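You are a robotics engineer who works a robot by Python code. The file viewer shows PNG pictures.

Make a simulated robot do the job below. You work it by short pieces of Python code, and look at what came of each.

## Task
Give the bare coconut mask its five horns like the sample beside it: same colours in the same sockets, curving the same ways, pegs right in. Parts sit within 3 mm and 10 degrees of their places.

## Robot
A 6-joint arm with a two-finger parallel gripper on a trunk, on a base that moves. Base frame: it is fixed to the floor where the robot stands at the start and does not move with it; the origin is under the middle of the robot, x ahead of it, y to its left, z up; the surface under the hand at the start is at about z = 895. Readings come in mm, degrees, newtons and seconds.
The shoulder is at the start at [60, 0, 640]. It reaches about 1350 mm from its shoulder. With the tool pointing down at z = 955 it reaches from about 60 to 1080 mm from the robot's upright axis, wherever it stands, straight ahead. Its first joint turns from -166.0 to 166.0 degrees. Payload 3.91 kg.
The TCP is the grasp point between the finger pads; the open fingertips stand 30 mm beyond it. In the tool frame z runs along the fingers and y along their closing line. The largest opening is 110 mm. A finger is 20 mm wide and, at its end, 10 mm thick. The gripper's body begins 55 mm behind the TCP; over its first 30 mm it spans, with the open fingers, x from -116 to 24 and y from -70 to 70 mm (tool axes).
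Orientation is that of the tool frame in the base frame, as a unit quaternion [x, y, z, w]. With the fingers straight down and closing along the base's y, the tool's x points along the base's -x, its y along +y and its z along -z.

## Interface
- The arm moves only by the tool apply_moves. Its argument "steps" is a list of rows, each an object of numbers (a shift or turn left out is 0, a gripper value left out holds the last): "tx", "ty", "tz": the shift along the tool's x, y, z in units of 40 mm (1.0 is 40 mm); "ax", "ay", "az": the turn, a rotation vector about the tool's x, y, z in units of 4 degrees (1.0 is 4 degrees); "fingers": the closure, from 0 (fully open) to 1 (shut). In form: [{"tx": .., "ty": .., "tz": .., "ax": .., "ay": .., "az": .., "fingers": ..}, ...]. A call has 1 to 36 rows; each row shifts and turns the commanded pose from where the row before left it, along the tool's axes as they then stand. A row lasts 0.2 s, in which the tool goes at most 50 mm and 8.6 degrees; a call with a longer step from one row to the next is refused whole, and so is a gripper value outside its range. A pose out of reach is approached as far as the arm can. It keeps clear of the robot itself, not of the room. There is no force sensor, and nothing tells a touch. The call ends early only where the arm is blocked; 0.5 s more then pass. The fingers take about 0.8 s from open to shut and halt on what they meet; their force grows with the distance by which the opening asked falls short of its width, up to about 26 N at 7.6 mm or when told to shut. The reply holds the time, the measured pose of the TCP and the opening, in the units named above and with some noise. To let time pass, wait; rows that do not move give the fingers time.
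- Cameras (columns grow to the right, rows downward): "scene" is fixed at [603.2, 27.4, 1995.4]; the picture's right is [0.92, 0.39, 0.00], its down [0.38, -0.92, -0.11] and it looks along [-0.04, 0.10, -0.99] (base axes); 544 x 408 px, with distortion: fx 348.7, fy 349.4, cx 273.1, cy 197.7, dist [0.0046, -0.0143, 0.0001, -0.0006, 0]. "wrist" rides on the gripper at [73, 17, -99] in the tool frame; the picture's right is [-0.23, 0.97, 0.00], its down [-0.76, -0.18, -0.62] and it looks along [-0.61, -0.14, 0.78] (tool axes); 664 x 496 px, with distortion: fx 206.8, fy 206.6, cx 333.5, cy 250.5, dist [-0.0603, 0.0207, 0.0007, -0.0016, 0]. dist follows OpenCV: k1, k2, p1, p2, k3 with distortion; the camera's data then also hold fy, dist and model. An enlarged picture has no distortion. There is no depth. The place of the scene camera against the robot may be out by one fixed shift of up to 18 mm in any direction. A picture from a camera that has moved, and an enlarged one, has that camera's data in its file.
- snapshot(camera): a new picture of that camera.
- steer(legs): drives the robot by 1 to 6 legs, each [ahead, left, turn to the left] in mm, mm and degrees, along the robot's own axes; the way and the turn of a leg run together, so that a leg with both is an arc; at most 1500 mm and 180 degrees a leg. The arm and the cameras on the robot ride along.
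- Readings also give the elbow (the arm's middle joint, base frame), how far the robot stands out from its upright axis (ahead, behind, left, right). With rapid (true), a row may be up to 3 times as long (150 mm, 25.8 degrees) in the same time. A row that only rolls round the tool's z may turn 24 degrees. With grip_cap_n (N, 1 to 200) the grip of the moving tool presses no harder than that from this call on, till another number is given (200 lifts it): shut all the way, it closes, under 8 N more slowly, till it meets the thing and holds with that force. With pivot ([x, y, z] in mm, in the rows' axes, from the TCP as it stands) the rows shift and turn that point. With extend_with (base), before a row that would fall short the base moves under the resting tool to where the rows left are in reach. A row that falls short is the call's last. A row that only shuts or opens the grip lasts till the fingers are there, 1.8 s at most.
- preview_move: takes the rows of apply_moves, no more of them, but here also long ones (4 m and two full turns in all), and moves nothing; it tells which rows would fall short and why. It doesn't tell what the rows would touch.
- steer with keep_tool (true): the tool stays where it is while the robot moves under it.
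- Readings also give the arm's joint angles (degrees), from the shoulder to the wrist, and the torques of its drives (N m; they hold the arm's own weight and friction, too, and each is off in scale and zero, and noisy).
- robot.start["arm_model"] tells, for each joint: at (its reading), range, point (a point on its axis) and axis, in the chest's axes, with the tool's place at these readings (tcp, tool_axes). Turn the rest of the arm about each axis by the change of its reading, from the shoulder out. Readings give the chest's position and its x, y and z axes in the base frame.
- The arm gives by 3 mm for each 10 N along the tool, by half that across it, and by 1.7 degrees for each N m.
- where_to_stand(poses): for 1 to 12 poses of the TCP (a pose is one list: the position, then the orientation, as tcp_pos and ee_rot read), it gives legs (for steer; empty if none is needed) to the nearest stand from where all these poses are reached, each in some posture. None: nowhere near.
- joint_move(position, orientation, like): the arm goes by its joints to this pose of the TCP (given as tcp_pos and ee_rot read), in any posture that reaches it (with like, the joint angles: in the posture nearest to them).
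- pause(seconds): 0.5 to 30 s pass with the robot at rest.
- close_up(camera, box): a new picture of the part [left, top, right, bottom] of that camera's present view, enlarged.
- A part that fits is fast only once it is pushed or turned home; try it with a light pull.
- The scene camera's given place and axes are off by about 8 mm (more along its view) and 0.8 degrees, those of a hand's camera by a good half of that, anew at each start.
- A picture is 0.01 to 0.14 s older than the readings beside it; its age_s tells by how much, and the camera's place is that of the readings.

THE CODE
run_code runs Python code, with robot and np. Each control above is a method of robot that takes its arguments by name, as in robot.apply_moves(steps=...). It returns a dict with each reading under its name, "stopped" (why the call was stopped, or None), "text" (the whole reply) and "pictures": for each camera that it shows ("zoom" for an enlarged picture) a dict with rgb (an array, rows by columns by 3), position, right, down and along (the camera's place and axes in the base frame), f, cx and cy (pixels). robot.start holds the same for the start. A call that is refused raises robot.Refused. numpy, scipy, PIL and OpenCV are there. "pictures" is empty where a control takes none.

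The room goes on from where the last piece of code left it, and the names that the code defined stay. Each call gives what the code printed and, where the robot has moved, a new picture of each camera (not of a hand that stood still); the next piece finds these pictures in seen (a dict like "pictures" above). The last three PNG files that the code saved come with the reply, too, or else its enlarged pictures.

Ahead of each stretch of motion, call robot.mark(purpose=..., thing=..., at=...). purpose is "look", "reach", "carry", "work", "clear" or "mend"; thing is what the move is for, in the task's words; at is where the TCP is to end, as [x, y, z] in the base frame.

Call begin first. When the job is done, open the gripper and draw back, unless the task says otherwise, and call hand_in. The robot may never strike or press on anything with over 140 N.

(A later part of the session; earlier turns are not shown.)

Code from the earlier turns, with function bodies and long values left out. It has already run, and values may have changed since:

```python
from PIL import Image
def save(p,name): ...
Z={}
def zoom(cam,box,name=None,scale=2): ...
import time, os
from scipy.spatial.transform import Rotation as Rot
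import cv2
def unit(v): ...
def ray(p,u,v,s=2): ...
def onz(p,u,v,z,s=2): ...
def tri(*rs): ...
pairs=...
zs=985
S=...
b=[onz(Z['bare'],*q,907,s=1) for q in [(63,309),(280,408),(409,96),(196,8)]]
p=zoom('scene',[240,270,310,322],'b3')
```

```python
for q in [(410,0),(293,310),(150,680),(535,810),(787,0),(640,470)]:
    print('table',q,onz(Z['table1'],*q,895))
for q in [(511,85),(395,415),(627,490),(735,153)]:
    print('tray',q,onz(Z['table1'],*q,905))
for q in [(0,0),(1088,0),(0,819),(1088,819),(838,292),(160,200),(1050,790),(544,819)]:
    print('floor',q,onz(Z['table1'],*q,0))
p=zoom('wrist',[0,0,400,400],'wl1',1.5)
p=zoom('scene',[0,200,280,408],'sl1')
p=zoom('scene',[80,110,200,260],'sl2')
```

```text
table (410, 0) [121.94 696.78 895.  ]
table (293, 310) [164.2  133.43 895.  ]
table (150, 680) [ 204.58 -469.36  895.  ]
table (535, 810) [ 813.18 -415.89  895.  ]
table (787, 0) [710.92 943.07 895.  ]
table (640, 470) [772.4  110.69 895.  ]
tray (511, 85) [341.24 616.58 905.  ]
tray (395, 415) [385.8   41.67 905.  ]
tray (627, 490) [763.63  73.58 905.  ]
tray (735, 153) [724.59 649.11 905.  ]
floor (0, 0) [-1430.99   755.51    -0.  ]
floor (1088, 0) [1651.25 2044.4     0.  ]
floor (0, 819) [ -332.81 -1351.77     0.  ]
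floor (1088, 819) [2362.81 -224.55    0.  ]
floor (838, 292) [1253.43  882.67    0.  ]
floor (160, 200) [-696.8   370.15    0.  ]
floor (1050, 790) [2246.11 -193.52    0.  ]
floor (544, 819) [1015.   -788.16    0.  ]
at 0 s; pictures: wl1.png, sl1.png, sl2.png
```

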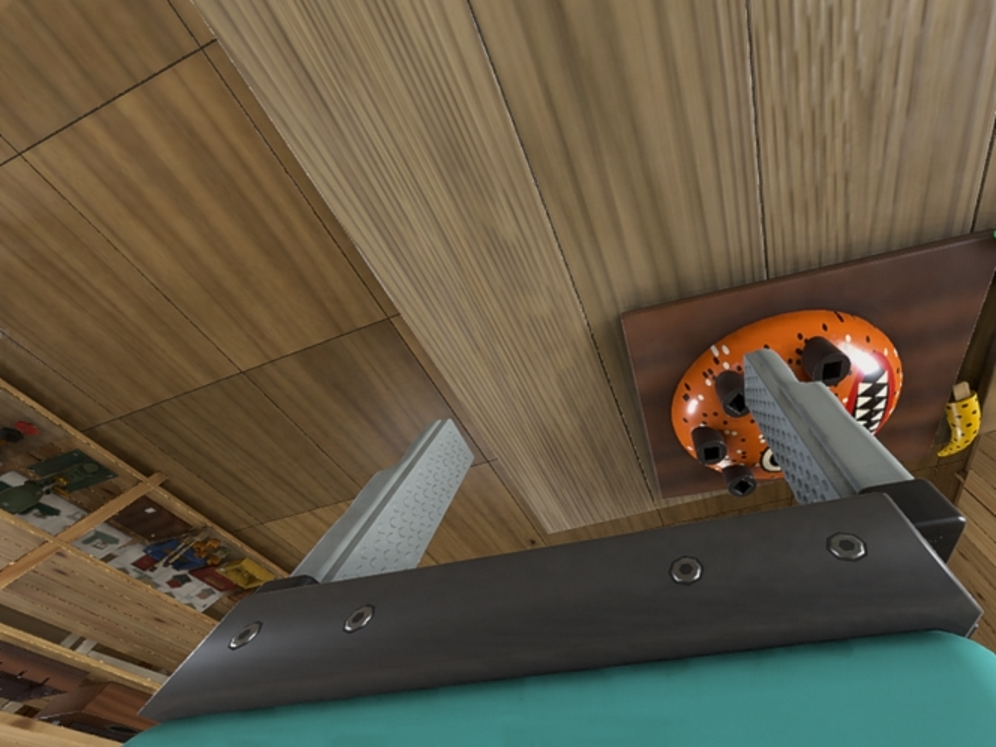

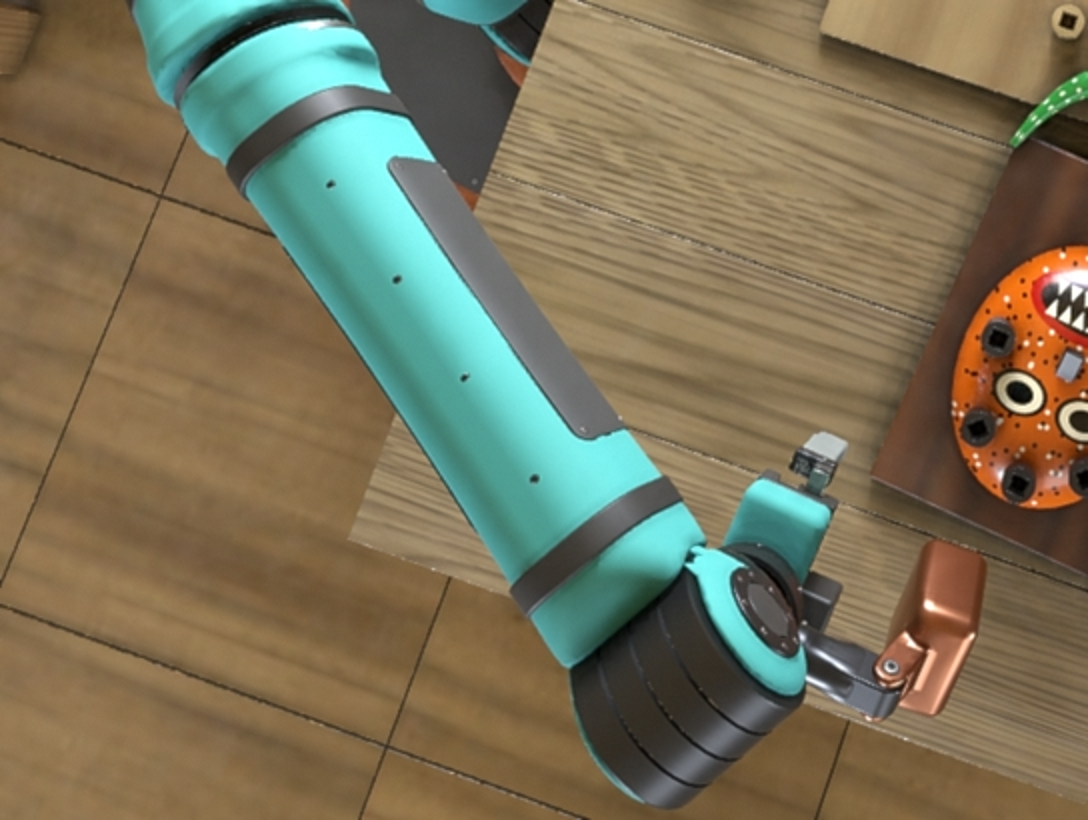

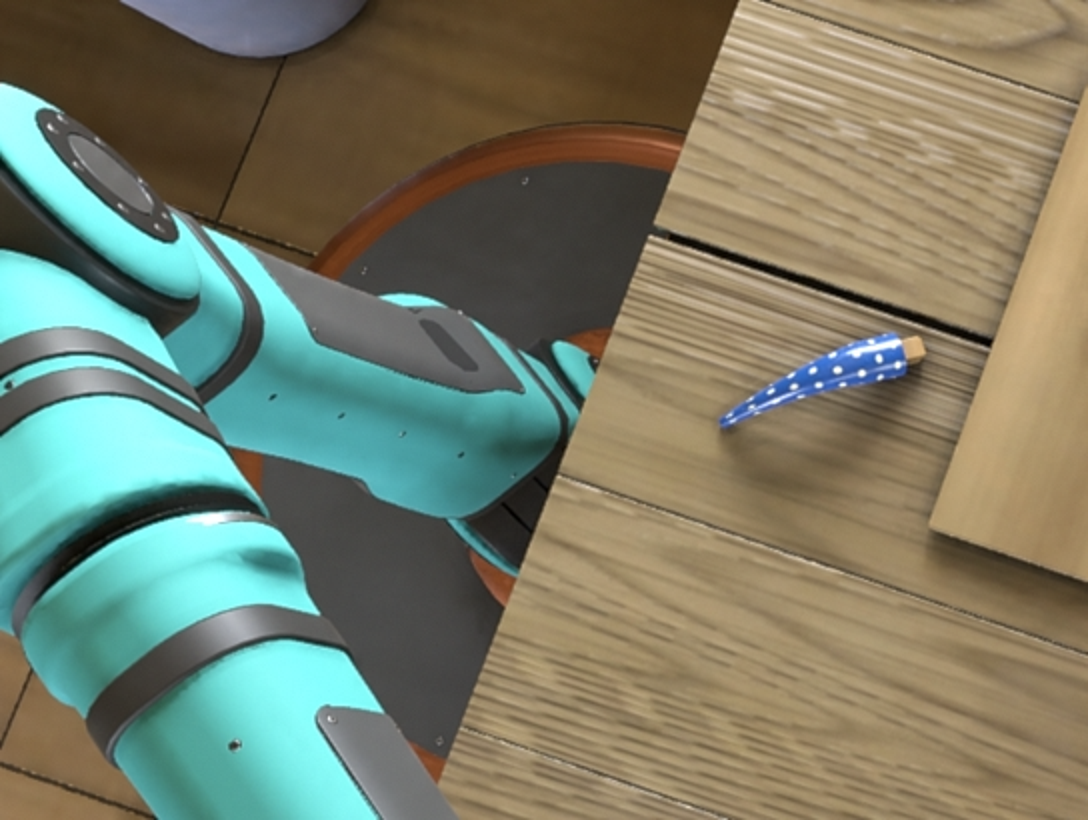

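```python
for q in [(0,380),(90,430),(170,490),(240,540),(285,575)]:
    print('shelf foot',q,onz(Z['wl1'],*q,0,s=1.5))
print('wood thing',onz(Z['arm1'],45,270,0),onz(Z['arm1'],35,310,0),onz(Z['arm1'],0,262,0))
for q in [(190,0),(400,320),(545,533)]: print('table end',onz(Z['wl1'],*q,895,s=1.5))
AM=robot.start['arm_model']
idx=[0,1,3,4,5,6]
Q0=np.array(AM['at'])[idx]; PT=np.array(AM['point'])[idx]; AX=np.array([unit(a) for a in np.array(AM['axis'])[idx]])
RNG=np.array(AM['range'])[idx]
TCP0=np.array(AM['tcp']); RT0=Rot.from_matrix(np.array(AM['tool_axes']).T).as_matrix()
def rotm(ax,deg):
    a=np.radians(deg);x,y,z=ax;K=np.array([[0,-z,y],[z,0,-x],[-y,x,0]])
    return np.eye(3)+np.sin(a)*K+(1-np.cos(a))*K@K
def Rz(d): return rotm((0,0,1),d)
def fk(q,full=False):
    R=np.eye(3);t=np.zeros(3);pts=[];axs=[];Ts=[]
    for i in range(6):
        pts.append(R@PT[i]+t);axs.append(R@AX[i])
        Ri=rotm(AX[i],q[i]-Q0[i]); t=t+R@(PT[i]-Ri@PT[i]); R=R@Ri; Ts.append((R,t))
    p=R@TCP0+t; Rt=R@RT0
    return (p,Rt,np.array(pts),np.array(axs),Ts) if full else (p,Rt)
def chest(base):
    Rb=Rz(base[2]); return np.array([base[0],base[1],0])+Rb@np.array([60,0,640.]),Rb
def ik(p,R,base,q0,it=60):
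    c,Rb=chest(base); p=Rb.T@(p-c); R=Rb.T@R; q=np.array(q0,float)
    for _ in range(it):
        pp,RR,pts,axs,_T=fk(q,True)
        e=np.r_[(p-pp)/300,Rot.from_matrix(R@RR.T).as_rotvec()]
        if np.linalg.norm(e)<1e-4: return q,True
        J=np.vstack([np.cross(axs,pp-pts).T/300,axs.T])
        dq=np.degrees(np.linalg.solve(J.T@J+1e-4*np.eye(6),J.T@e))
        m=np.abs(dq).max()
        if m>20: dq*=20/m
        q+=dq
    return q,False
print(fk(Q0), np.linalg.norm(PT[2]-PT[1]),np.linalg.norm(PT[4]-PT[2]))
# finger geometry from the wrist picture, in tool frame
def tool_ray(p,u,v,s,pos,quat):
    o,d=ray(p,u,v,s); Rt=Rot.from_quat(quat).as_matrix(); return Rt.T@(o-pos),Rt.T@d
P0=np.array(robot.start['tcp_pos']);q0=robot.start['ee_rot']
for nm,q,ax,val in [('Ltip front',(450,418),1,-55),('Ltip back',(475,458),1,-55),('Rtip front',(744,355),1,55),('Rtip back',(746,410),1,55),('rail L',(258,593),0,24),('rail R',(885,492),0,24),('rail L2',(138,715),0,24),('rail R2',(980,620),0,24),('teal R',(940,632),0,24)]:
    o,d=tool_ray(Z['wl1'],*q,1.5,P0,q0); print(nm,o+d*(val-o[ax])/d[ax])
for nm,q in [('cop a',(790,305)),('cop b',(908,345)),('cop c',(770,450)),('cop d',(890,485))]:
    o,d=tool_ray(Z['grip1'],*q,2,P0,q0); print(nm,[o+d*(val-o[1])/d[1] for val in (35,45)])
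```

```text
shelf foot (0, 380) [  511.66 -2550.82     0.  ]
shelf foot (90, 430) [  745.57 -2471.7      0.  ]
shelf foot (170, 490) [ 1067.38 -2474.84     0.  ]
shelf foot (240, 540) [ 1414.03 -2461.88     0.  ]
shelf foot (285, 575) [ 1709.01 -2472.12     0.  ]
wood thing [-890.71 -375.38    0.  ] [-870.14 -461.     -0.  ] [-989.15 -397.59   -0.  ]
table end [ 332.9  -458.05  895.  ]
table end [ 518.21 -448.04  895.  ]
table end [ 806.71 -425.73  895.  ]
(array([ 475.7, -243.4,  494.4]), array([[-1.,  0.,  0.],
       [ 0.,  1., -0.],
       [-0., -0., -1.]])) 594.6152201213823 549.1820645286952
Ltip front [ 26.59 -55.     4.14]
Ltip back [  9.73 -55.     4.24]
Rtip front [-5.68 55.   74.8 ]
Rtip back [-37.61  55.    76.07]
rail L [ 24.   -76.18 -56.07]
rail R [ 24.    48.58 -55.66]
rail L2 [ 24.   -78.7  -78.65]
rail R2 [ 24.    47.82 -78.09]
teal R [ 24.    42.96 -78.98]
cop a [array([-76.08,  35.  , -55.07]), array([-75.5 ,  45.  , -89.24])]
cop b [array([-114.01,   35.  ,  -44.74]), array([-111.83,   45.  ,  -79.34])]
cop c [array([ -83.39,   35.  , -173.58]), array([ -82.5 ,   45.  , -202.76])]
cop d [array([-115.89,   35.  , -161.99]), array([-113.63,   45.  , -191.65])]
at 0 s; pictures: none, as the robot has not moved
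```

```python
UP=np.array([0,0,1.])
def hdir(d): return np.array([np.cos(np.radians(d)),np.sin(np.radians(d)),0])
def az(v): return np.degrees(np.arctan2(v[1],v[0]))
H={}
for k,(pic,b,pg,z) in dict(white=('w1',(444,216),(494,194),917),red=('r1',(447,305),(416,254),917),green=('gy1',(456.5,189),(515,194),917),yellow=('gy1',(620,517),(563,511),909),blue=('blue1',(545,361),(595,348),908)).items():
    B=onz(Z[pic],*b,z);Pg=onz(Z[pic],*pg,z-(5 if k in('yellow','blue') else 0));d=B-Pg
    el=23 if k in('yellow','blue') else 0
    a=hdir(az(d))*np.cos(np.radians(el))+UP*np.sin(np.radians(el))
    H[k]=dict(B=B,a=a,el=el,roll=180 if el else (100 if k!='green' else 92)); print(k,B,az(d))
SOCK=dict(yellow=([613,-118,975],179.1),white=([625,-183.5,975],224.1),red=([667.7,-208,975],269.1),blue=([711.5,-185.6,975],314.1),green=([726,-119.7,975],-0.9))
def grasp(k,th,opt=1,ag=14,zt=19):
    h=H[k];ah=hdir(az(h['a']))
    zz=-(UP*np.cos(np.radians(th))+ah*np.sin(np.radians(th)))
    xx=(-ah*np.cos(np.radians(th))+UP*np.sin(np.radians(th)))*(1 if opt==1 else -1)
    R=np.c_[xx,np.cross(zz,xx),zz]; p=h['B']+h['a']*ag-zz*zt
    u=unit(UP-h['a']*h['a'][2]); F=np.c_[u,np.cross(h['a'],u),h['a']]
    u2=hdir(SOCK[k][1]+h['roll']); F2=np.c_[u2,np.cross(UP,u2),UP]
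    M=F2@F.T
    return (p,R),(np.array(SOCK[k][0])+M@(p-h['B']),M@R)
def sols(p,R,base):
    c,Rb=chest(base); w=Rb.T@(p-R[:,2]*205-c); j1=-az(w)
    out=[]
    for j5,j6 in [(0,60),(80,70),(-80,70),(150,-60),(-150,-60),(80,-70),(-80,-70)]:
        q,ok=ik(p,R,base,[j1,0,90,j5,j6,0])
        if ok:
            q=(q+180)%360-180
            if not any(np.abs(q-o).max()<1 for o in out): out.append(q)
    return out
for base in [(1120,-150,184),(1130,-300,170),(1105,0,184)]:
    print(base)
    for k in ['white','red','blue','yellow','green']:
        for nm,(p,R) in zip(['pick','place'],grasp(k,30)):
            print('  ',k,nm,p.round(0),[(q.round(0).tolist(),bool(((q>RNG[:,0])&(q<RNG[:,1])).all())) for q in sols(p,R,base)])
```

```text
white [487.96 267.13 917.  ] -133.09047344721847
red [615.05 208.44 917.  ] -36.638338792572696
green [638.94  99.08 917.  ] -162.19008357773953
yellow [709.58  38.25 909.  ] 17.110853566932647
blue [328.9  126.12 908.  ] -137.42135845820917
(1120, -150, 184)
   white pick [472. 250. 933.] [([31.0, 15.0, 90.0, -29.0, 86.0, -69.0], True), ([31.0, 15.0, 90.0, 151.0, -86.0, 111.0], True)]
   white place [ 638. -193.  998.] [([-23.0, -27.0, 131.0, -63.0, 60.0, 89.0], True), ([-23.0, -27.0, 131.0, 117.0, -60.0, -91.0], True)]
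   red pick [634. 194. 933.] [([44.0, -13.0, 120.0, 2.0, 43.0, 176.0], False), ([44.0, -13.0, 120.0, -178.0, -43.0, -4.0], False)]
   red place [ 684. -205.  998.] [([-2.0, -40.0, 137.0, 6.0, 23.0, -7.0], True), ([-2.0, -40.0, 137.0, -174.0, -23.0, 173.0], False)]
   blue pick [312. 111. 930.] [([17.0, 26.0, 74.0, -25.0, 97.0, -55.0], True), ([17.0, 26.0, 74.0, 155.0, -98.0, 125.0], True)]
   blue place [ 704. -177. 1004.] [([12.0, -14.0, 115.0, 23.0, 108.0, -141.0], True), ([12.0, -14.0, 115.0, -157.0, -108.0, 39.0], True)]
   yellow pick [731.  45. 931.] [([48.0, -26.0, 130.0, 29.0, 64.0, 108.0], True), ([49.0, -26.0, 130.0, -151.0, -64.0, -72.0], True)]
   yellow place [ 624. -118. 1004.] [([10.0, -27.0, 124.0, 4.0, 46.0, -7.0], True), ([10.0, -27.0, 124.0, -175.0, -46.0, 173.0], False)]
   green pick [617.  92. 933.] [([26.0, 0.0, 107.0, -19.0, 96.0, -37.0], True), ([26.0, 0.0, 107.0, 161.0, -96.0, 143.0], True)]
   green place [ 726. -103.  998.] [([38.0, -17.0, 124.0, 49.0, 109.0, -124.0], True), ([38.0, -17.0, 124.0, -132.0, -109.0, 56.0], True)]
(1130, -300, 170)
   white pick [472. 250. 933.] [([25.0, 23.0, 78.0, -30.0, 85.0, -77.0], True), ([25.0, 23.0, 78.0, 150.0, -85.0, 103.0], True)]
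   white place [ 638. -193.  998.] [([-11.0, -30.0, 133.0, -57.0, 38.0, 72.0], True), ([-11.0, -30.0, 133.0, 123.0, -38.0, -108.0], True)]
   red pick [634. 194. 933.] [([40.0, -3.0, 111.0, 10.0, 43.0, 161.0], True), ([40.0, -3.0, 111.0, -170.0, -43.0, -19.0], False)]
   red place [ 684. -205.  998.] [([18.0, -35.0, 135.0, 54.0, 40.0, -68.0], True), ([18.0, -35.0, 135.0, -126.0, -40.0, 112.0], True)]
   blue pick [312. 111. 930.] [([12.0, 32.0, 65.0, -27.0, 97.0, -64.0], True), ([12.0, 32.0, 65.0, 153.0, -97.0, 116.0], True)]
   blue place [ 704. -177. 1004.] [([14.0, -9.0, 111.0, 14.0, 113.0, -157.0], True), ([14.0, -9.0, 111.0, -166.0, -113.0, 23.0], False)]
   yellow pick [731.  45. 931.] [([46.0, -14.0, 121.0, 31.0, 67.0, 96.0], True), ([46.0, -14.0, 121.0, -149.0, -67.0, -85.0], True)]
   yellow place [ 624. -118. 1004.] [([18.0, -22.0, 121.0, 21.0, 49.0, -36.0], True), ([18.0, -22.0, 121.0, -159.0, -49.0, 144.0], True)]
   green pick [617.  92. 933.] [([22.0, 7.0, 100.0, -23.0, 93.0, -47.0], True), ([22.0, 7.0, 100.0, 157.0, -93.0, 133.0], True)]
   green place [ 726. -103.  998.] [([36.0, -7.0, 116.0, 41.0, 116.0, -134.0], False), ([36.0, -7.0, 116.0, -139.0, -116.0, 46.0], False)]
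(1105, 0, 184)
   white pick [472. 250. 933.] [([20.0, 8.0, 98.0, -26.0, 89.0, -58.0], True), ([20.0, 8.0, 98.0, 154.0, -89.0, 122.0], True)]
   white place [ 638. -193.  998.] [([-44.0, -18.0, 125.0, -62.0, 76.0, 102.0], True), ([-44.0, -18.0, 125.0, 118.0, -76.0, -78.0], True)]
   red pick [634. 194. 933.] [([27.0, -22.0, 127.0, -10.0, 46.0, -161.0], True), ([27.0, -22.0, 127.0, 170.0, -46.0, 19.0], False)]
   red place [ 684. -205.  998.] [([-38.0, -34.0, 135.0, -53.0, 36.0, 65.0], True), ([-38.0, -34.0, 135.0, 127.0, -36.0, -115.0], True)]
   blue pick [312. 111. 930.] [([7.0, 22.0, 80.0, -21.0, 100.0, -45.0], True), ([7.0, 22.0, 80.0, 159.0, -100.0, 135.0], True)]
   blue place [ 704. -177. 1004.] [([-7.0, -15.0, 116.0, 31.0, 100.0, -123.0], True), ([-7.0, -15.0, 116.0, -149.0, -100.0, 57.0], True)]
   yellow pick [731.  45. 931.] [([24.0, -36.0, 135.0, 21.0, 58.0, 136.0], True), ([24.0, -36.0, 135.0, -159.0, -58.0, -45.0], True)]
   yellow place [ 624. -118. 1004.] [([-17.0, -27.0, 124.0, -17.0, 49.0, 29.0], True), ([-17.0, -27.0, 124.0, 163.0, -49.0, -151.0], True)]
   green pick [617.  92. 933.] [([11.0, -5.0, 113.0, -12.0, 100.0, -24.0], True), ([11.0, -5.0, 113.0, 168.0, -100.0, 156.0], False)]
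   green place [ 726. -103.  998.] [([18.0, -25.0, 130.0, 57.0, 95.0, -110.0], True), ([18.0, -25.0, 130.0, -123.0, -95.0, 70.0], True)]
at 0 s; pictures: none, as the robot has not moved
```

```python
rs=[robot.snapshot(camera='wrist') for i in range(8)]
print(rs[0].keys()); print(rs[0]['text'])
for r in rs: print(r.get('tcp_pos'),r.get('ee_rot'),r['pictures']['wrist']['position'],np.round(r['pictures']['wrist']['along']*1000,1),r.get('robot x, y, heading'))
r=robot.close_up(camera='wrist',box=[340,150,500,270]);print(r.keys(), r['text'])
for b in [(1105,-200,184),(1105,-230,184),(1105,-260,184)]:
    print(b)
    for k,th in [('white',30),('red',30),('blue',30),('yellow',30),('green',34)]:
        print('  ',k,[sols(p,R,b)[0].round(0).tolist() for p,R in grasp(k,th)])
```

```text
dict_keys(['stopped', 'text', 'taken', 'pictures'])
taken
None None [ 468.  -228.3 1230.2] [ 606.  -141.9 -782.8] None
None None [ 468.  -228.3 1230.2] [ 606.  -141.9 -782.8] None
None None [ 468.  -228.3 1230.2] [ 606.  -141.9 -782.8] None
None None [ 468.  -228.3 1230.2] [ 606.  -141.9 -782.8] None
None None [ 468.  -228.3 1230.2] [ 606.  -141.9 -782.8] None
None None [ 468.  -228.3 1230.2] [ 606.  -141.9 -782.8] None
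None None [ 468.  -228.3 1230.2] [ 606.  -141.9 -782.8] None
None None [ 468.  -228.3 1230.2] [ 606.  -141.9 -782.8] None
dict_keys(['stopped', 'text', '3.96 times; it has an f, cx and cy of its own', 'pictures']) 3.96 times; it has an f, cx and cy of its own
(1105, -200, 184)
   white [[34.0, 16.0, 88.0, -29.0, 84.0, -72.0], [-15.0, -31.0, 133.0, -62.0, 54.0, 83.0]]
   red [[50.0, -10.0, 118.0, 6.0, 43.0, 168.0], [12.0, -42.0, 138.0, 32.0, 29.0, -38.0]]
   blue [[21.0, 26.0, 74.0, -26.0, 96.0, -59.0], [19.0, -14.0, 115.0, 19.0, 111.0, -147.0]]
   yellow [[56.0, -23.0, 128.0, 30.0, 67.0, 101.0], [20.0, -28.0, 125.0, 12.0, 48.0, -20.0]]
   green [[30.0, 2.0, 106.0, -23.0, 97.0, -41.0], [44.0, -16.0, 122.0, 42.0, 111.0, -129.0]]
(1105, -230, 184)
   white [[36.0, 17.0, 86.0, -30.0, 84.0, -74.0], [-9.0, -32.0, 134.0, -60.0, 49.0, 79.0]]
   red [[52.0, -8.0, 116.0, 8.0, 43.0, 164.0], [21.0, -41.0, 138.0, 43.0, 34.0, -52.0]]
   blue [[23.0, 27.0, 72.0, -26.0, 96.0, -61.0], [23.0, -13.0, 115.0, 17.0, 112.0, -151.0]]
   yellow [[59.0, -20.0, 126.0, 31.0, 67.0, 98.0], [25.0, -27.0, 124.0, 16.0, 49.0, -27.0]]
   green [[32.0, 3.0, 105.0, -24.0, 96.0, -43.0], [47.0, -14.0, 120.0, 40.0, 113.0, -131.0]]
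(1105, -260, 184)
   white [[38.0, 19.0, 84.0, -30.0, 83.0, -76.0], [-3.0, -32.0, 134.0, -58.0, 44.0, 74.0]]
   red [[54.0, -6.0, 114.0, 10.0, 43.0, 161.0], [29.0, -39.0, 137.0, 50.0, 39.0, -62.0]]
   blue [[25.0, 28.0, 71.0, -27.0, 95.0, -63.0], [26.0, -12.0, 114.0, 15.0, 113.0, -155.0]]
   yellow [[61.0, -17.0, 124.0, 31.0, 68.0, 95.0], [30.0, -26.0, 123.0, 19.0, 50.0, -33.0]]
   green [[35.0, 5.0, 103.0, -25.0, 96.0, -46.0], [49.0, -11.0, 119.0, 39.0, 114.0, -134.0]]
at 0 s; pictures: 030_zoom.png
```

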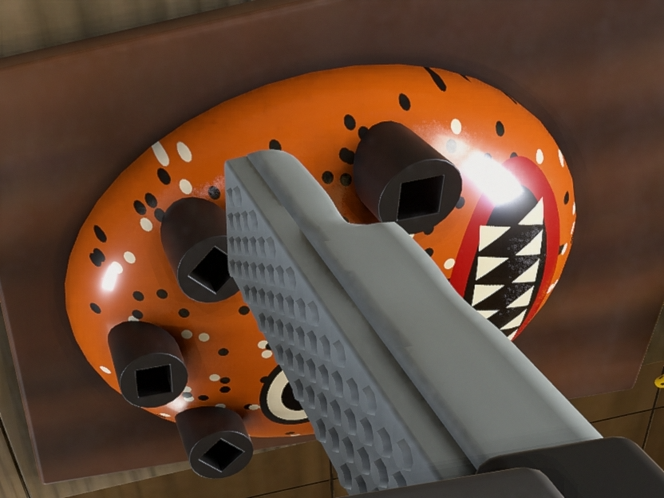

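```python
import pickle
def mosaic(cam,box,F=None,step=None):
    l,t,r_,b=box
    F=F or (1200. if cam=='wrist' else 2100.)
    tw,th=(104,78) if cam=='wrist' else (84,63)
    tiles=[]
    nx=int(np.ceil((r_-l)/(tw*.93)));ny=int(np.ceil((b-t)/(th*.93)))
    for y in (np.linspace(t,b-th,ny) if ny>1 else [(t+b-th)/2]):
        for x in (np.linspace(l,r_-tw,nx) if nx>1 else [(l+r_-tw)/2]):
            W,Hh=(664,496) if cam=='wrist' else (544,408)
            x_=int(np.clip(x,0,W-tw));y_=int(np.clip(y,0,Hh-th))
            tiles.append(robot.close_up(camera=cam,box=[x_,y_,x_+tw,y_+th])['pictures']['zoom'])
    ex=np.array([[(0-p['cx'])/p['f'],(0-p['cy'])/p['f'],(p['rgb'].shape[1]-p['cx'])/p['f'],(p['rgb'].shape[0]-p['cy'])/p['f']] for p in tiles])
    cx=-np.floor(ex[:,0].min()*F);cy=-np.floor(ex[:,1].min()*F)
    W=int(ex[:,2].max()*F+cx);Hh=int(ex[:,3].max()*F+cy)
    acc=np.zeros((Hh,W,3),np.float32);wt=np.zeros((Hh,W),np.float32)
    for p,e in zip(tiles,ex):
        s=F/p['f'];h,w=p['rgb'].shape[:2]
        x0=max(int(e[0]*F+cx)-1,0);y0=max(int(e[1]*F+cy)-1,0);x1=min(int(e[2]*F+cx)+2,W);y1=min(int(e[3]*F+cy)+2,Hh)
        M=np.array([[s,0,cx-s*p['cx']-x0],[0,s,cy-s*p['cy']-y0]])
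        ww=np.outer(np.minimum(np.minimum(np.arange(h),np.arange(h)[::-1])-1.5,20).clip(0),np.minimum(np.minimum(np.arange(w),np.arange(w)[::-1])-1.5,20).clip(0)).astype(np.float32)
        im=cv2.warpAffine(p['rgb'].astype(np.float32),M,(x1-x0,y1-y0),flags=cv2.INTER_CUBIC);w2=cv2.warpAffine(ww,M,(x1-x0,y1-y0))
        acc[y0:y1,x0:x1]+=im*w2[...,None];wt[y0:y1,x0:x1]+=w2
    p=tiles[0]
    return dict(rgb=(acc/np.maximum(wt,1e-6)[...,None]).clip(0,255).astype(np.uint8),position=np.array(p['position']),right=p['right'],down=p['down'],along=p['along'],f=F,cx=cx,cy=cy,cam=cam)
def show(p,name,box=None,width=1300):
    im=Image.fromarray(p['rgb'] if isinstance(p,dict) else p)
    if box is not None: im=im.crop([int(x) for x in box])
    s=min(width/im.width,1100/im.height)
    im.resize((int(im.width*s),int(im.height*s)),Image.BICUBIC if s>1 else Image.LANCZOS).save(name+'.png'); return s
V={}
t=time.time()
V['w0']=mosaic('wrist',[200,60,664,290]);print(time.time()-t)
V['s0']=mosaic('scene',[165,130,350,345]);print(time.time()-t)
V['w0']['read']={k:v for k,v in robot.start.items() if k not in('pictures','arm_model')}
print(show(V['w0'],'w0'),show(V['s0'],'s0'),V['w0']['rgb'].shape,V['s0']['rgb'].shape)
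```

```text
21.48189878463745
30.068721294403076
0.46296296296296297 0.8500772797527048 (1410, 2808, 3) (1294, 1114, 3)
at 0 s; pictures: w0.png, s0.png
```

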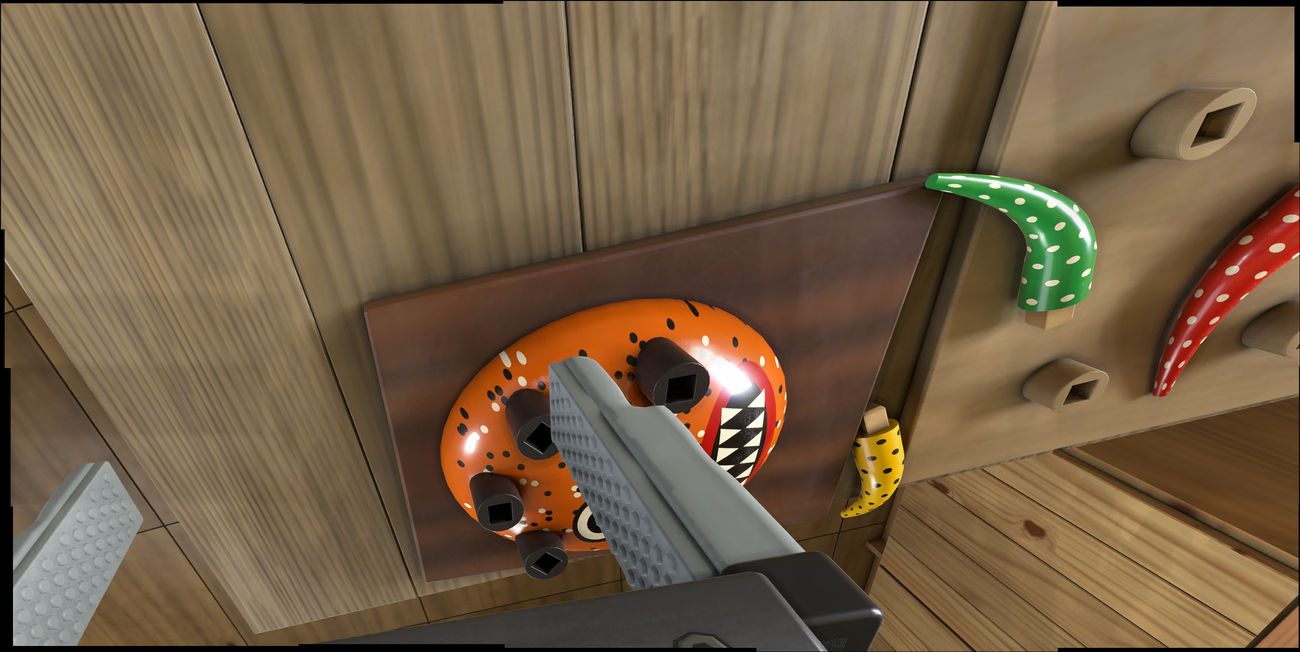

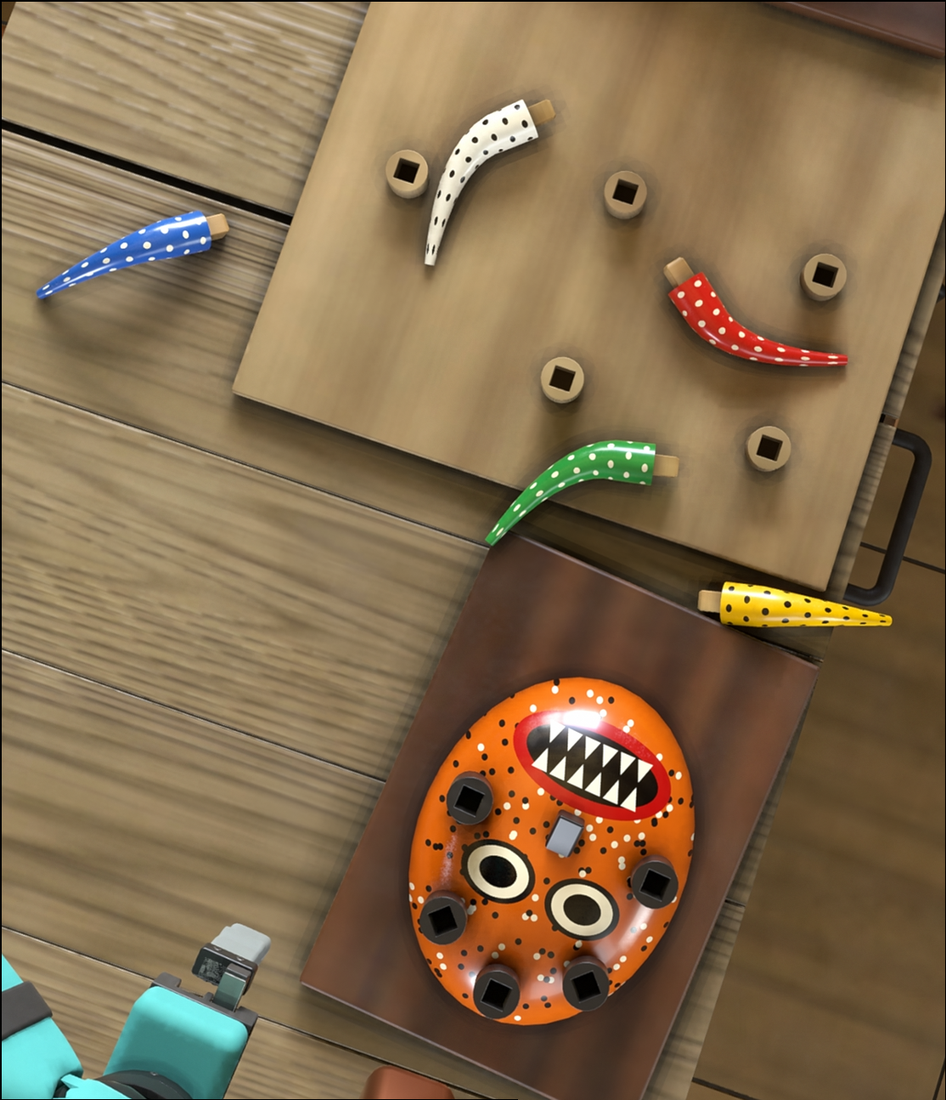

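```python
LOG=[]
def rd(r):
    d={k:v for k,v in r.items() if k not in('pictures',)}
    if r.get('pictures') and 'wrist' in r['pictures']:
        w=r['pictures']['wrist'];d['cam']={k:w[k] for k in('position','right','down','along')}
    LOG.append(d);print(r['text']);return d
robot.mark(purpose='reach',thing='white horn (from the other side of the table)',at=[472,250,933])
r=robot.steer(legs=[[-135,-90,4],[-60,-400,0]]);last=rd(r);print(last.get('cam'))
```

```text
time_s: 3.8
tcp_pos: [392.1, -704.1, 1129.5]
ee_rot: [-0.033, 0.999, 0.001, -0.001]
finger_gap: 110.1
joint angles: [27.1, -4.7, 0.0, 88.8, 0.1, 95.9, -27.1]
joint torques: [0.26, -20.59, 0.32, -22.01, -0.08, 0.25, 0.01]
elbow: [-107.4, -490.9, 1238.4]
robot x, y, heading: [-165.5, -491.6, 4.0]
stands out: [664.0, 305.0, 305.0, 315.0]
chest position: [-102.4, -490.5, 639.4]
chest axes: [[0.9978, 0.066, -0.0025], [-0.0659, 0.9978, 0.0008], [0.0025, -0.0007, 1.0]]
None
at 4 s; pictures: scene, wrist
```

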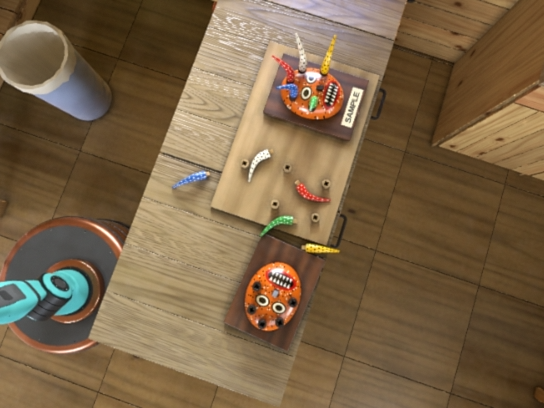

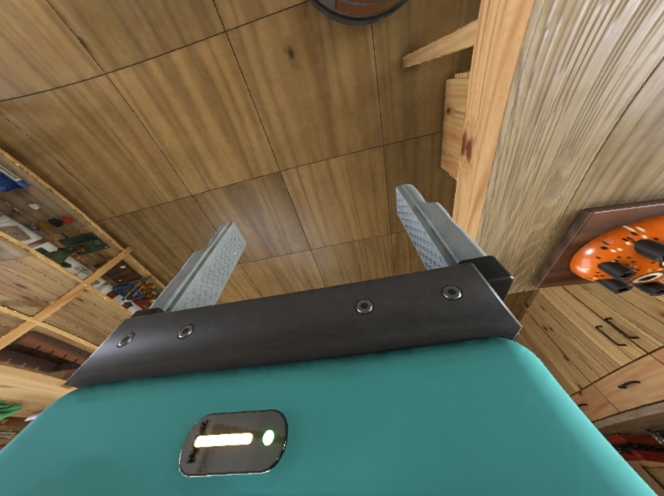

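```python
p=zoom('wrist',[330,0,620,290],'we1',2)
print({k:v for k,v in seen['wrist'].items() if k!='rgb'})
V['s1']=mosaic('scene',[235,255,320,340],F=2100)
```

```text
{'position': array([ 318.5, -690.7, 1229.3]), 'right': array([0.16, 0.99, 0.  ]), 'down': array([ 0.77, -0.13,  0.62]), 'along': array([ 0.61, -0.1 , -0.78]), 'f': 206.8, 'cx': 333.5, 'cy': 250.5, 'fy': 206.6, 'dist': array([-0.06,  0.02,  0.  , -0.  ,  0.  ]), 'model': 'radial', 'age_s': 0.078}
at 4 s; pictures: we1.png
```

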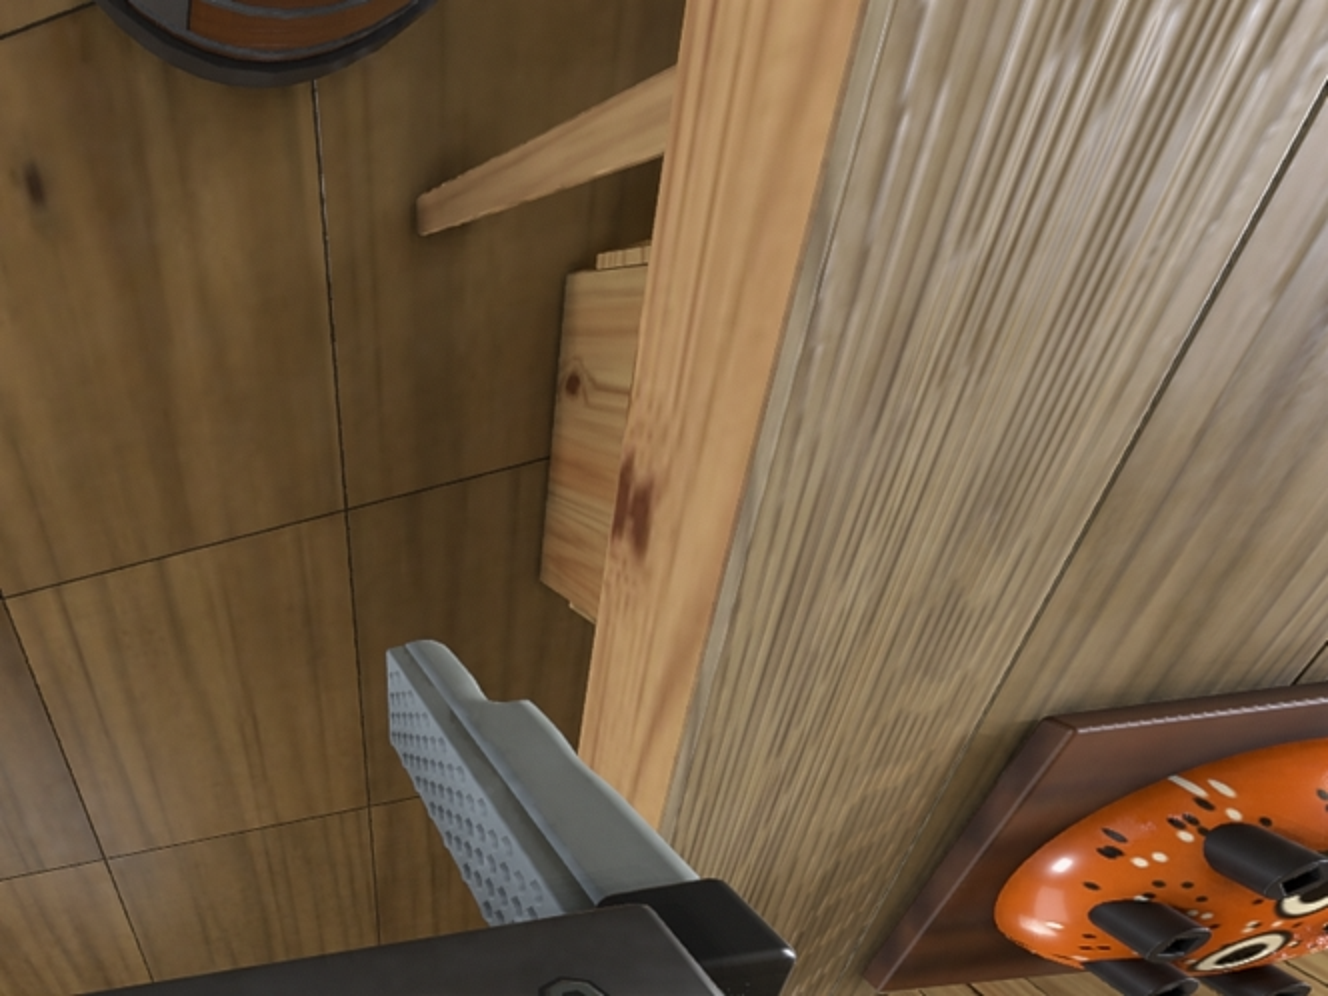

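```python
print(onz(Z['we1'],565,275,0),onz(Z['we1'],540,578,0),onz(Z['we1'],420,235,0))
robot.mark(purpose='reach',thing='white horn (from the other side of the table)',at=[472,250,933])
r=robot.steer(legs=[[0,-581,90],[0,-612,0],[0,-575,90],[65,-185,0]]);last=rd(r)
```

```text
[ 354.55 -160.93    0.  ] [ 763.3  -130.16    0.  ] [ 280.69 -359.27    0.  ]
time_s: 16.4
tcp_pos: [539.4, -19.9, 1129.9]
ee_rot: [0.999, 0.044, 0.002, 0.001]
finger_gap: 110.1
joint angles: [27.1, -4.7, 0.0, 88.8, 0.1, 95.9, -27.1]
joint torques: [-0.32, -20.67, 0.42, -22.28, -0.09, 0.24, 0.04]
elbow: [1043.5, -222.0, 1236.3]
robot x, y, heading: [1100.7, -215.4, -174.9]
stands out: [664.0, 305.0, 305.0, 315.0]
chest position: [1040.1, -218.8, 638.8]
chest axes: [[-0.996, -0.0898, -0.0025], [0.0898, -0.996, 0.0008], [-0.0026, 0.0006, 1.0]]
cut short: leg 1, 3
at 16 s; pictures: scene, wrist
```

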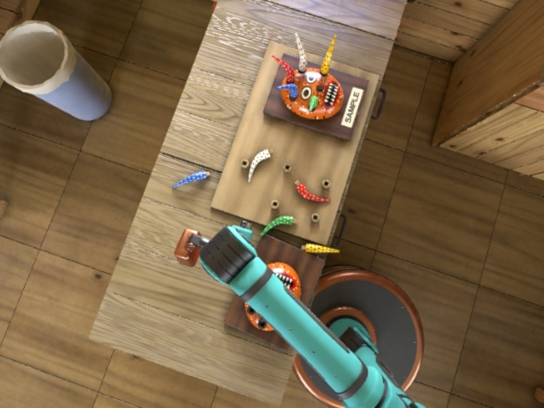

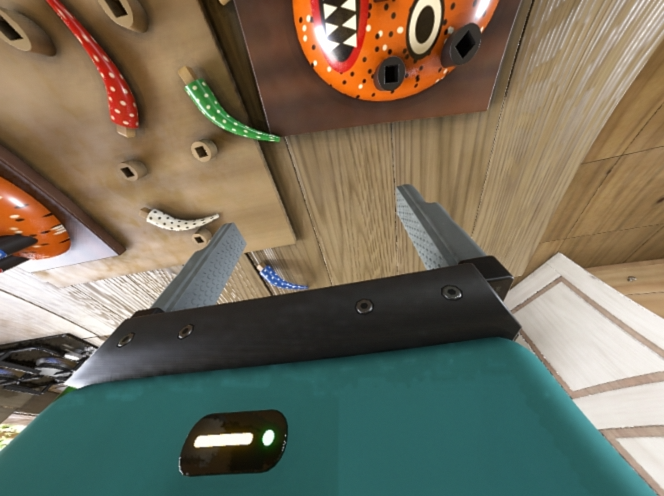

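```python
V['w1']=mosaic('wrist',[0,0,520,310]);V['w1']['read']=last
print(show(V['w1'],'w1',width=1600),V['w1']['rgb'].shape,{k:v for k,v in V['w1'].items() if k not in('rgb','read')})
Rt=Rot.from_quat(last['ee_rot']).as_matrix();print(Rt.T@(V['w1']['position']-last['tcp_pos']))
Rt=Rot.from_quat(LOG[0]['ee_rot']).as_matrix();print(Rt.T@(Z['we1']['position']-LOG[0]['tcp_pos']))
Rt=Rot.from_quat(q0).as_matrix();print(Rt.T@(V['w0']['position']-P0))
```

```text
0.5116725295810681 (1892, 3127, 3) {'position': array([ 614.5,  -28.4, 1229.4]), 'right': array([-0.14, -0.99,  0.  ]), 'down': array([-0.78,  0.11,  0.62]), 'along': array([-0.62,  0.09, -0.78]), 'f': 1200.0, 'cx': np.float64(1984.0), 'cy': np.float64(1526.0), 'cam': 'wrist'}
[ 74.45  15.29 -99.18]
[ 72.75  18.43 -99.62]
[  73.47   17.05 -101.3 ]
at 16 s; pictures: w1.png
```

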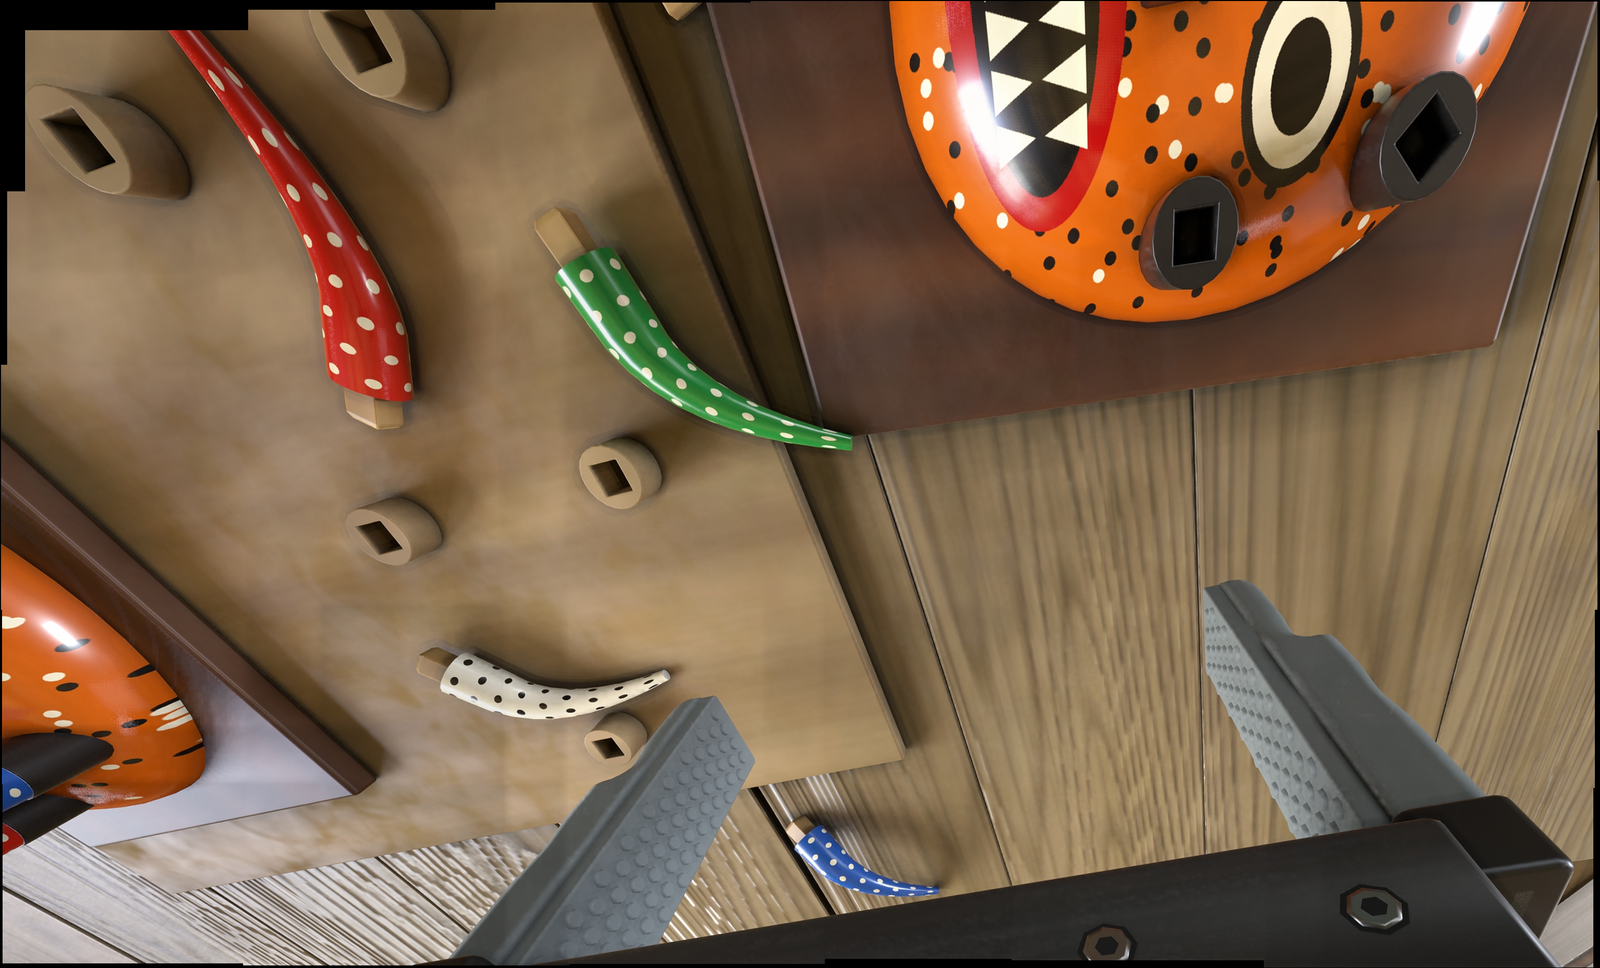

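```python
from scipy import ndimage as ndi
from scipy.sparse import lil_matrix
def camR(p):
    M=np.c_[p['right'],p['down'],p['along']];u,s,vt=np.linalg.svd(M);return u@vt
# nominal mount (camera in tool frame)
def nominal_mount():
    Rs=[Rot.from_quat(V[k]['read']['ee_rot']).as_matrix().T@camR(V[k]) for k in V if V[k]['cam']=='wrist']
    return Rot.from_matrix(Rs).mean().as_matrix()
RM=nominal_mount();TM=np.array([73,17,-99.]);print(RM.T.round(4), (TM*-1)/np.linalg.norm(TM))
CAL=dict(wrist=np.zeros(6),scene=np.zeros(6))   # shift (camera axes, mm), turn (camera axes, deg)
DEL={}
def pose(p,cal=None,dl=None):
    c=CAL[p.get('cam','wrist')] if cal is None else cal
    R=p['_R'] if '_R' in p else p.setdefault('_R',camR(p))
    o=p['position']+R@c[:3];R=R@Rot.from_rotvec(np.radians(c[3:6])).as_matrix()
    d=p.get('dl') if dl is None else dl
    if d is not None: o=o+d[:3];R=Rot.from_rotvec(np.radians(d[3:])).as_matrix()@R
    return o,R
def proj(p,X,cal=None,dl=None):
    o,R=pose(p,cal,dl);Y=(np.atleast_2d(X)-o)@R
    return np.c_[p['cx']+p['f']*Y[:,0]/Y[:,2],p['cy']+p['f']*Y[:,1]/Y[:,2]]
def cray(p,uv):
    o,R=pose(p);return o,unit(R@np.array([(uv[0]-p['cx'])/p['f'],(uv[1]-p['cy'])/p['f'],1]))
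def conz(p,uv,z):
    o,d=cray(p,uv);return o+d*(z-o[2])/d[2]
def up(uv,s): return (np.array(uv,float)+.5)/s-.5
OBS={}
man={'s0':(0.85008,dict(S1=(406,172),S2=(625,190),S3=(824,273),S4=(562,378),S5=(769,447),A=(469,799),B=(441,918),C=(495,992),D=(585,986),bc=(302,985),tc=(233,391))),
'w1':(0.51167,dict(S3=(80,140),S5=(358,40),S2=(380,538),S4=(613,478),S1=(608,747),A=(1194,235),B=(1428,137),bc=(1494,345),tc=(903,760))),
'w0':(0.46296,dict(S4=(1216,123),S5=(1079,391),A=(681,389),C=(499,513),D=(545,563),bc=(366,303)))}
for v,(s,d) in man.items():
    for k,uv in d.items(): OBS.setdefault(k,{})[v]=up(uv,s)
def ba(OBS,sig=1.,sd=(0.05,0.01),views=None,verbose=True,loss='soft_l1'):
    keys=[k for k in OBS if len(OBS[k])>=2]
    vs=sorted({v for k in keys for v in OBS[k]});wv=[v for v in vs if V[v]['cam']=='wrist']
    X0=np.array([tri(*[cray(V[v],uv) for v,uv in OBS[k].items()])[0] for k in keys])
    ob={v:(np.array([i for i,k in enumerate(keys) if v in OBS[k]]),np.array([OBS[k][v] for k in keys if v in OBS[k]])) for v in vs}
    n0=12+6*len(wv)
    def res(x):
        X=x[n0:].reshape(-1,3);out=[]
        for v in vs:
            i,uv=ob[v];w=V[v]['cam']=='wrist'
            out.append(((proj(V[v],X[i],x[:6] if w else x[6:12],x[12+6*wv.index(v):18+6*wv.index(v)] if w else np.zeros(6))-uv)/sig).ravel())
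        out.append(x[:6]/[8,8,8,.6,.6,.6]);out.append(x[6:12]/[14,14,18,.8,.8,.8])
        for j,v in enumerate(wv):
            s_=V[v].get('sd',sd);out.append(x[12+6*j:18+6*j]/np.repeat(s_,3))
        return np.concatenate(out)
    x=np.r_[CAL['wrist'],CAL['scene'],np.concatenate([V[v].get('dl',np.zeros(6)) for v in wv]),X0.ravel()]
    # Gauss-Newton with robust weights on the picture terms
    nim=sum(2*len(ob[v][0]) for v in vs)
    rowpt=np.concatenate([np.repeat(ob[v][0],2) for v in vs])
    for it in range(12):
        r0=res(x);J=np.zeros((len(r0),len(x)))
        for j in range(n0):
            xx=x.copy();xx[j]+=1e-4;J[:,j]=(res(xx)-r0)/1e-4
        for a in range(3):
            xx=x.copy();xx[n0+a::3]+=1e-4;J[np.arange(nim),n0+3*rowpt+a]=((res(xx)-r0)/1e-4)[:nim]
        w=np.ones(len(r0));e=np.repeat(np.linalg.norm(r0[:nim].reshape(-1,2),axis=1),2)
        if it>1: w[:nim]=1/np.sqrt(1+(e/2)**2)
        A=J*w[:,None];N=A.T@A+1e-9*np.eye(len(x));dx=-np.linalg.solve(N,A.T@(r0*w));x+=dx
        if it>3 and np.abs(dx).max()<2e-3: break
    C=np.sqrt(np.diag(np.linalg.inv(N))[:12])
    CAL['wrist']=x[:6];CAL['scene']=x[6:12]
    for j,v in enumerate(wv): V[v]['dl']=x[12+6*j:18+6*j]
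    X={k:x[n0+3*i:n0+3*i+3] for i,k in enumerate(keys)}
    err={(k,v):float(np.linalg.norm(proj(V[v],X[k])[0]-OBS[k][v])) for k in keys for v in OBS[k]}
    if verbose:
        print('wrist',CAL['wrist'],'+-',C[:6],' in tool',TM+RM@CAL['wrist'][:3]);print('scene',CAL['scene'],'+-',C[6:])
        for v in vs:
            e=[b for (k,vv),b in err.items() if vv==v];print(' ',v,len(e),'med %.2f max %.2f'%(np.median(e),max(e)),V[v].get('dl'))
    return X,err
X,err=ba(OBS,sig=2)
for k in X: print(k,X[k],[round(err[k,v],1) for v in OBS[k]])
```

```text
[[-0.23  0.97  0.  ]
 [-0.76 -0.18 -0.62]
 [-0.61 -0.14  0.78]] [-0.59 -0.14  0.8 ]
wrist [12.58  1.41  2.29 -0.38  0.49  0.34] +- [2.47 5.44 6.04 0.25 0.31 0.38]  in tool [ 67.68  28.67 -98.08]
scene [10.67 -5.32 -3.67  0.65 -0.12 -0.03] +- [ 9.44  9.69 16.43  0.5   0.51  0.48]
  s0 11 med 1.21 max 7.54 None
  w0 6 med 0.67 max 11.23 [ 0.  0.  0.  0. -0.  0.]
  w1 9 med 0.43 max 1.82 [-0. -0. -0. -0. -0. -0.]
S1 [432.73 224.34 929.71] [0.9, 0.5]
S2 [559.9  265.95 927.27] [0.3, 0.1]
S3 [692.31 265.17 926.2 ] [1.7, 0.4]
S4 [568.66 144.15 926.59] [1.0, 0.5, 0.2]
S5 [699.58 154.32 926.33] [1.2, 1.8, 1.8]
A [614.57 -98.89 979.81] [0.3, 0.2, 0.4]
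B [ 626.52 -164.1   979.46] [2.3, 0.4]
C [ 668.82 -189.98  978.45] [1.7, 0.9]
D [ 712.86 -166.76  978.77] [0.8, 0.5]
bc [ 562.68 -242.72  911.83] [7.5, 0.4, 11.2]
tc [385.53  60.08 912.13] [1.2, 0.7]
at 16 s; pictures: none, as the robot has not moved
```

```python
def detect(p,amin=20,amax=9000):
    im=cv2.GaussianBlur(p['rgb'],(0,0),0.7);out=[]
    valid=cv2.erode((p['rgb'].sum(2)>0).astype(np.uint8),np.ones((5,5),np.uint8))
    for kind,ch in (('L',im.min(2)),('D',255-im.max(2))):
        cand=[]
        for th in range(50,245,10):
            n,lab,st,cen=cv2.connectedComponentsWithStats((ch>th).astype(np.uint8),connectivity=4)
            ok=np.where((st[:,4]>=amin)&(st[:,4]<=amax)&(st[:,4]>0.35*st[:,2]*st[:,3]))[0]
            for i in ok:
                x,y,w,h,a=st[i];m=cv2.moments((lab[y:y+h,x:x+w]==i).astype(np.uint8),True)
                C=np.array([[m['mu20'],m['mu11']],[m['mu11'],m['mu02']]])/a+np.eye(2)/12
                dt=C[0,0]*C[1,1]-C[0,1]**2;tr=C[0,0]+C[1,1]
                if a/(4*np.pi*np.sqrt(dt))>0.975 and tr*tr/dt<18: cand.append((cen[i,0],cen[i,1],a,th))
        if not cand: continue
        cand=np.array(cand);from scipy.spatial import cKDTree
        T=cKDTree(cand[:,:2]);used=np.zeros(len(cand),bool)
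        for i in np.argsort(-cand[:,2]):
            if used[i]: continue
            j=np.array([k for k in T.query_ball_point(cand[i,:2],max(1.5,0.2*np.sqrt(cand[i,2]))) if not used[k]]);used[j]=True
            if len(j)>=4:
                c=cand[j];c=c[np.argsort(c[:,3])];m=c[len(c)//4:len(c)-len(c)//4]
                if m[:,2].max()/m[:,2].min()<1.7: out.append((m[:,0].mean(),m[:,1].mean(),np.median(m[:,2]),kind=='L'))
    p['dots']=np.array(out);return p['dots']
for v in V:
    if v!='s1': t=time.time();print(v,len(detect(V[v])),time.time()-t)
def draw(p,name,pts=None,box=None,width=1500,labels=None,lines=None,dots=False):
    im=Image.fromarray(p['rgb']);box=box if box is not None else (0,0,im.width,im.height);box=[int(b) for b in box]
    im=im.crop(box);s=min(width/im.width,1100/im.height);W,Hh=int(im.width*s),int(im.height*s)
    im=np.array(im.resize((W,Hh),Image.BICUBIC if s>1 else Image.LANCZOS))
    sx,sy=W/(box[2]-box[0]),Hh/(box[3]-box[1])
    f=lambda q:tuple(int(round(c*16)) for c in np.clip(((q[0]-box[0]+.5)*sx-.5,(q[1]-box[1]+.5)*sy-.5),-9e3,9e3))
    if dots:
        for d in p['dots']: cv2.circle(im,f(d),32,(255,0,255) if d[3] else (0,255,255),-1,cv2.LINE_AA,4)
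    for i,q in enumerate(pts if pts is not None else []):
        cv2.circle(im,f(q),28,(255,0,255),-1,cv2.LINE_AA,4)
        if labels is not None: cv2.putText(im,str(labels[i]),(f(q)[0]//16+4,f(q)[1]//16-4),0,.45,(0,255,255),1,cv2.LINE_AA)
    for L in lines or []:
        for a,b in zip(L[:-1],L[1:]): cv2.line(im,f(a),f(b),(0,255,255),1,cv2.LINE_AA,4)
    Image.fromarray(im).save(name+'.png');return box,s
draw(V['w1'],'d1',dots=True);draw(V['s0'],'d0',dots=True)
```

```text
w0 68 2.8439013957977295
s0 107 0.8626806735992432
w1 94 3.597829818725586
at 16 s; pictures: d1.png, d0.png
```

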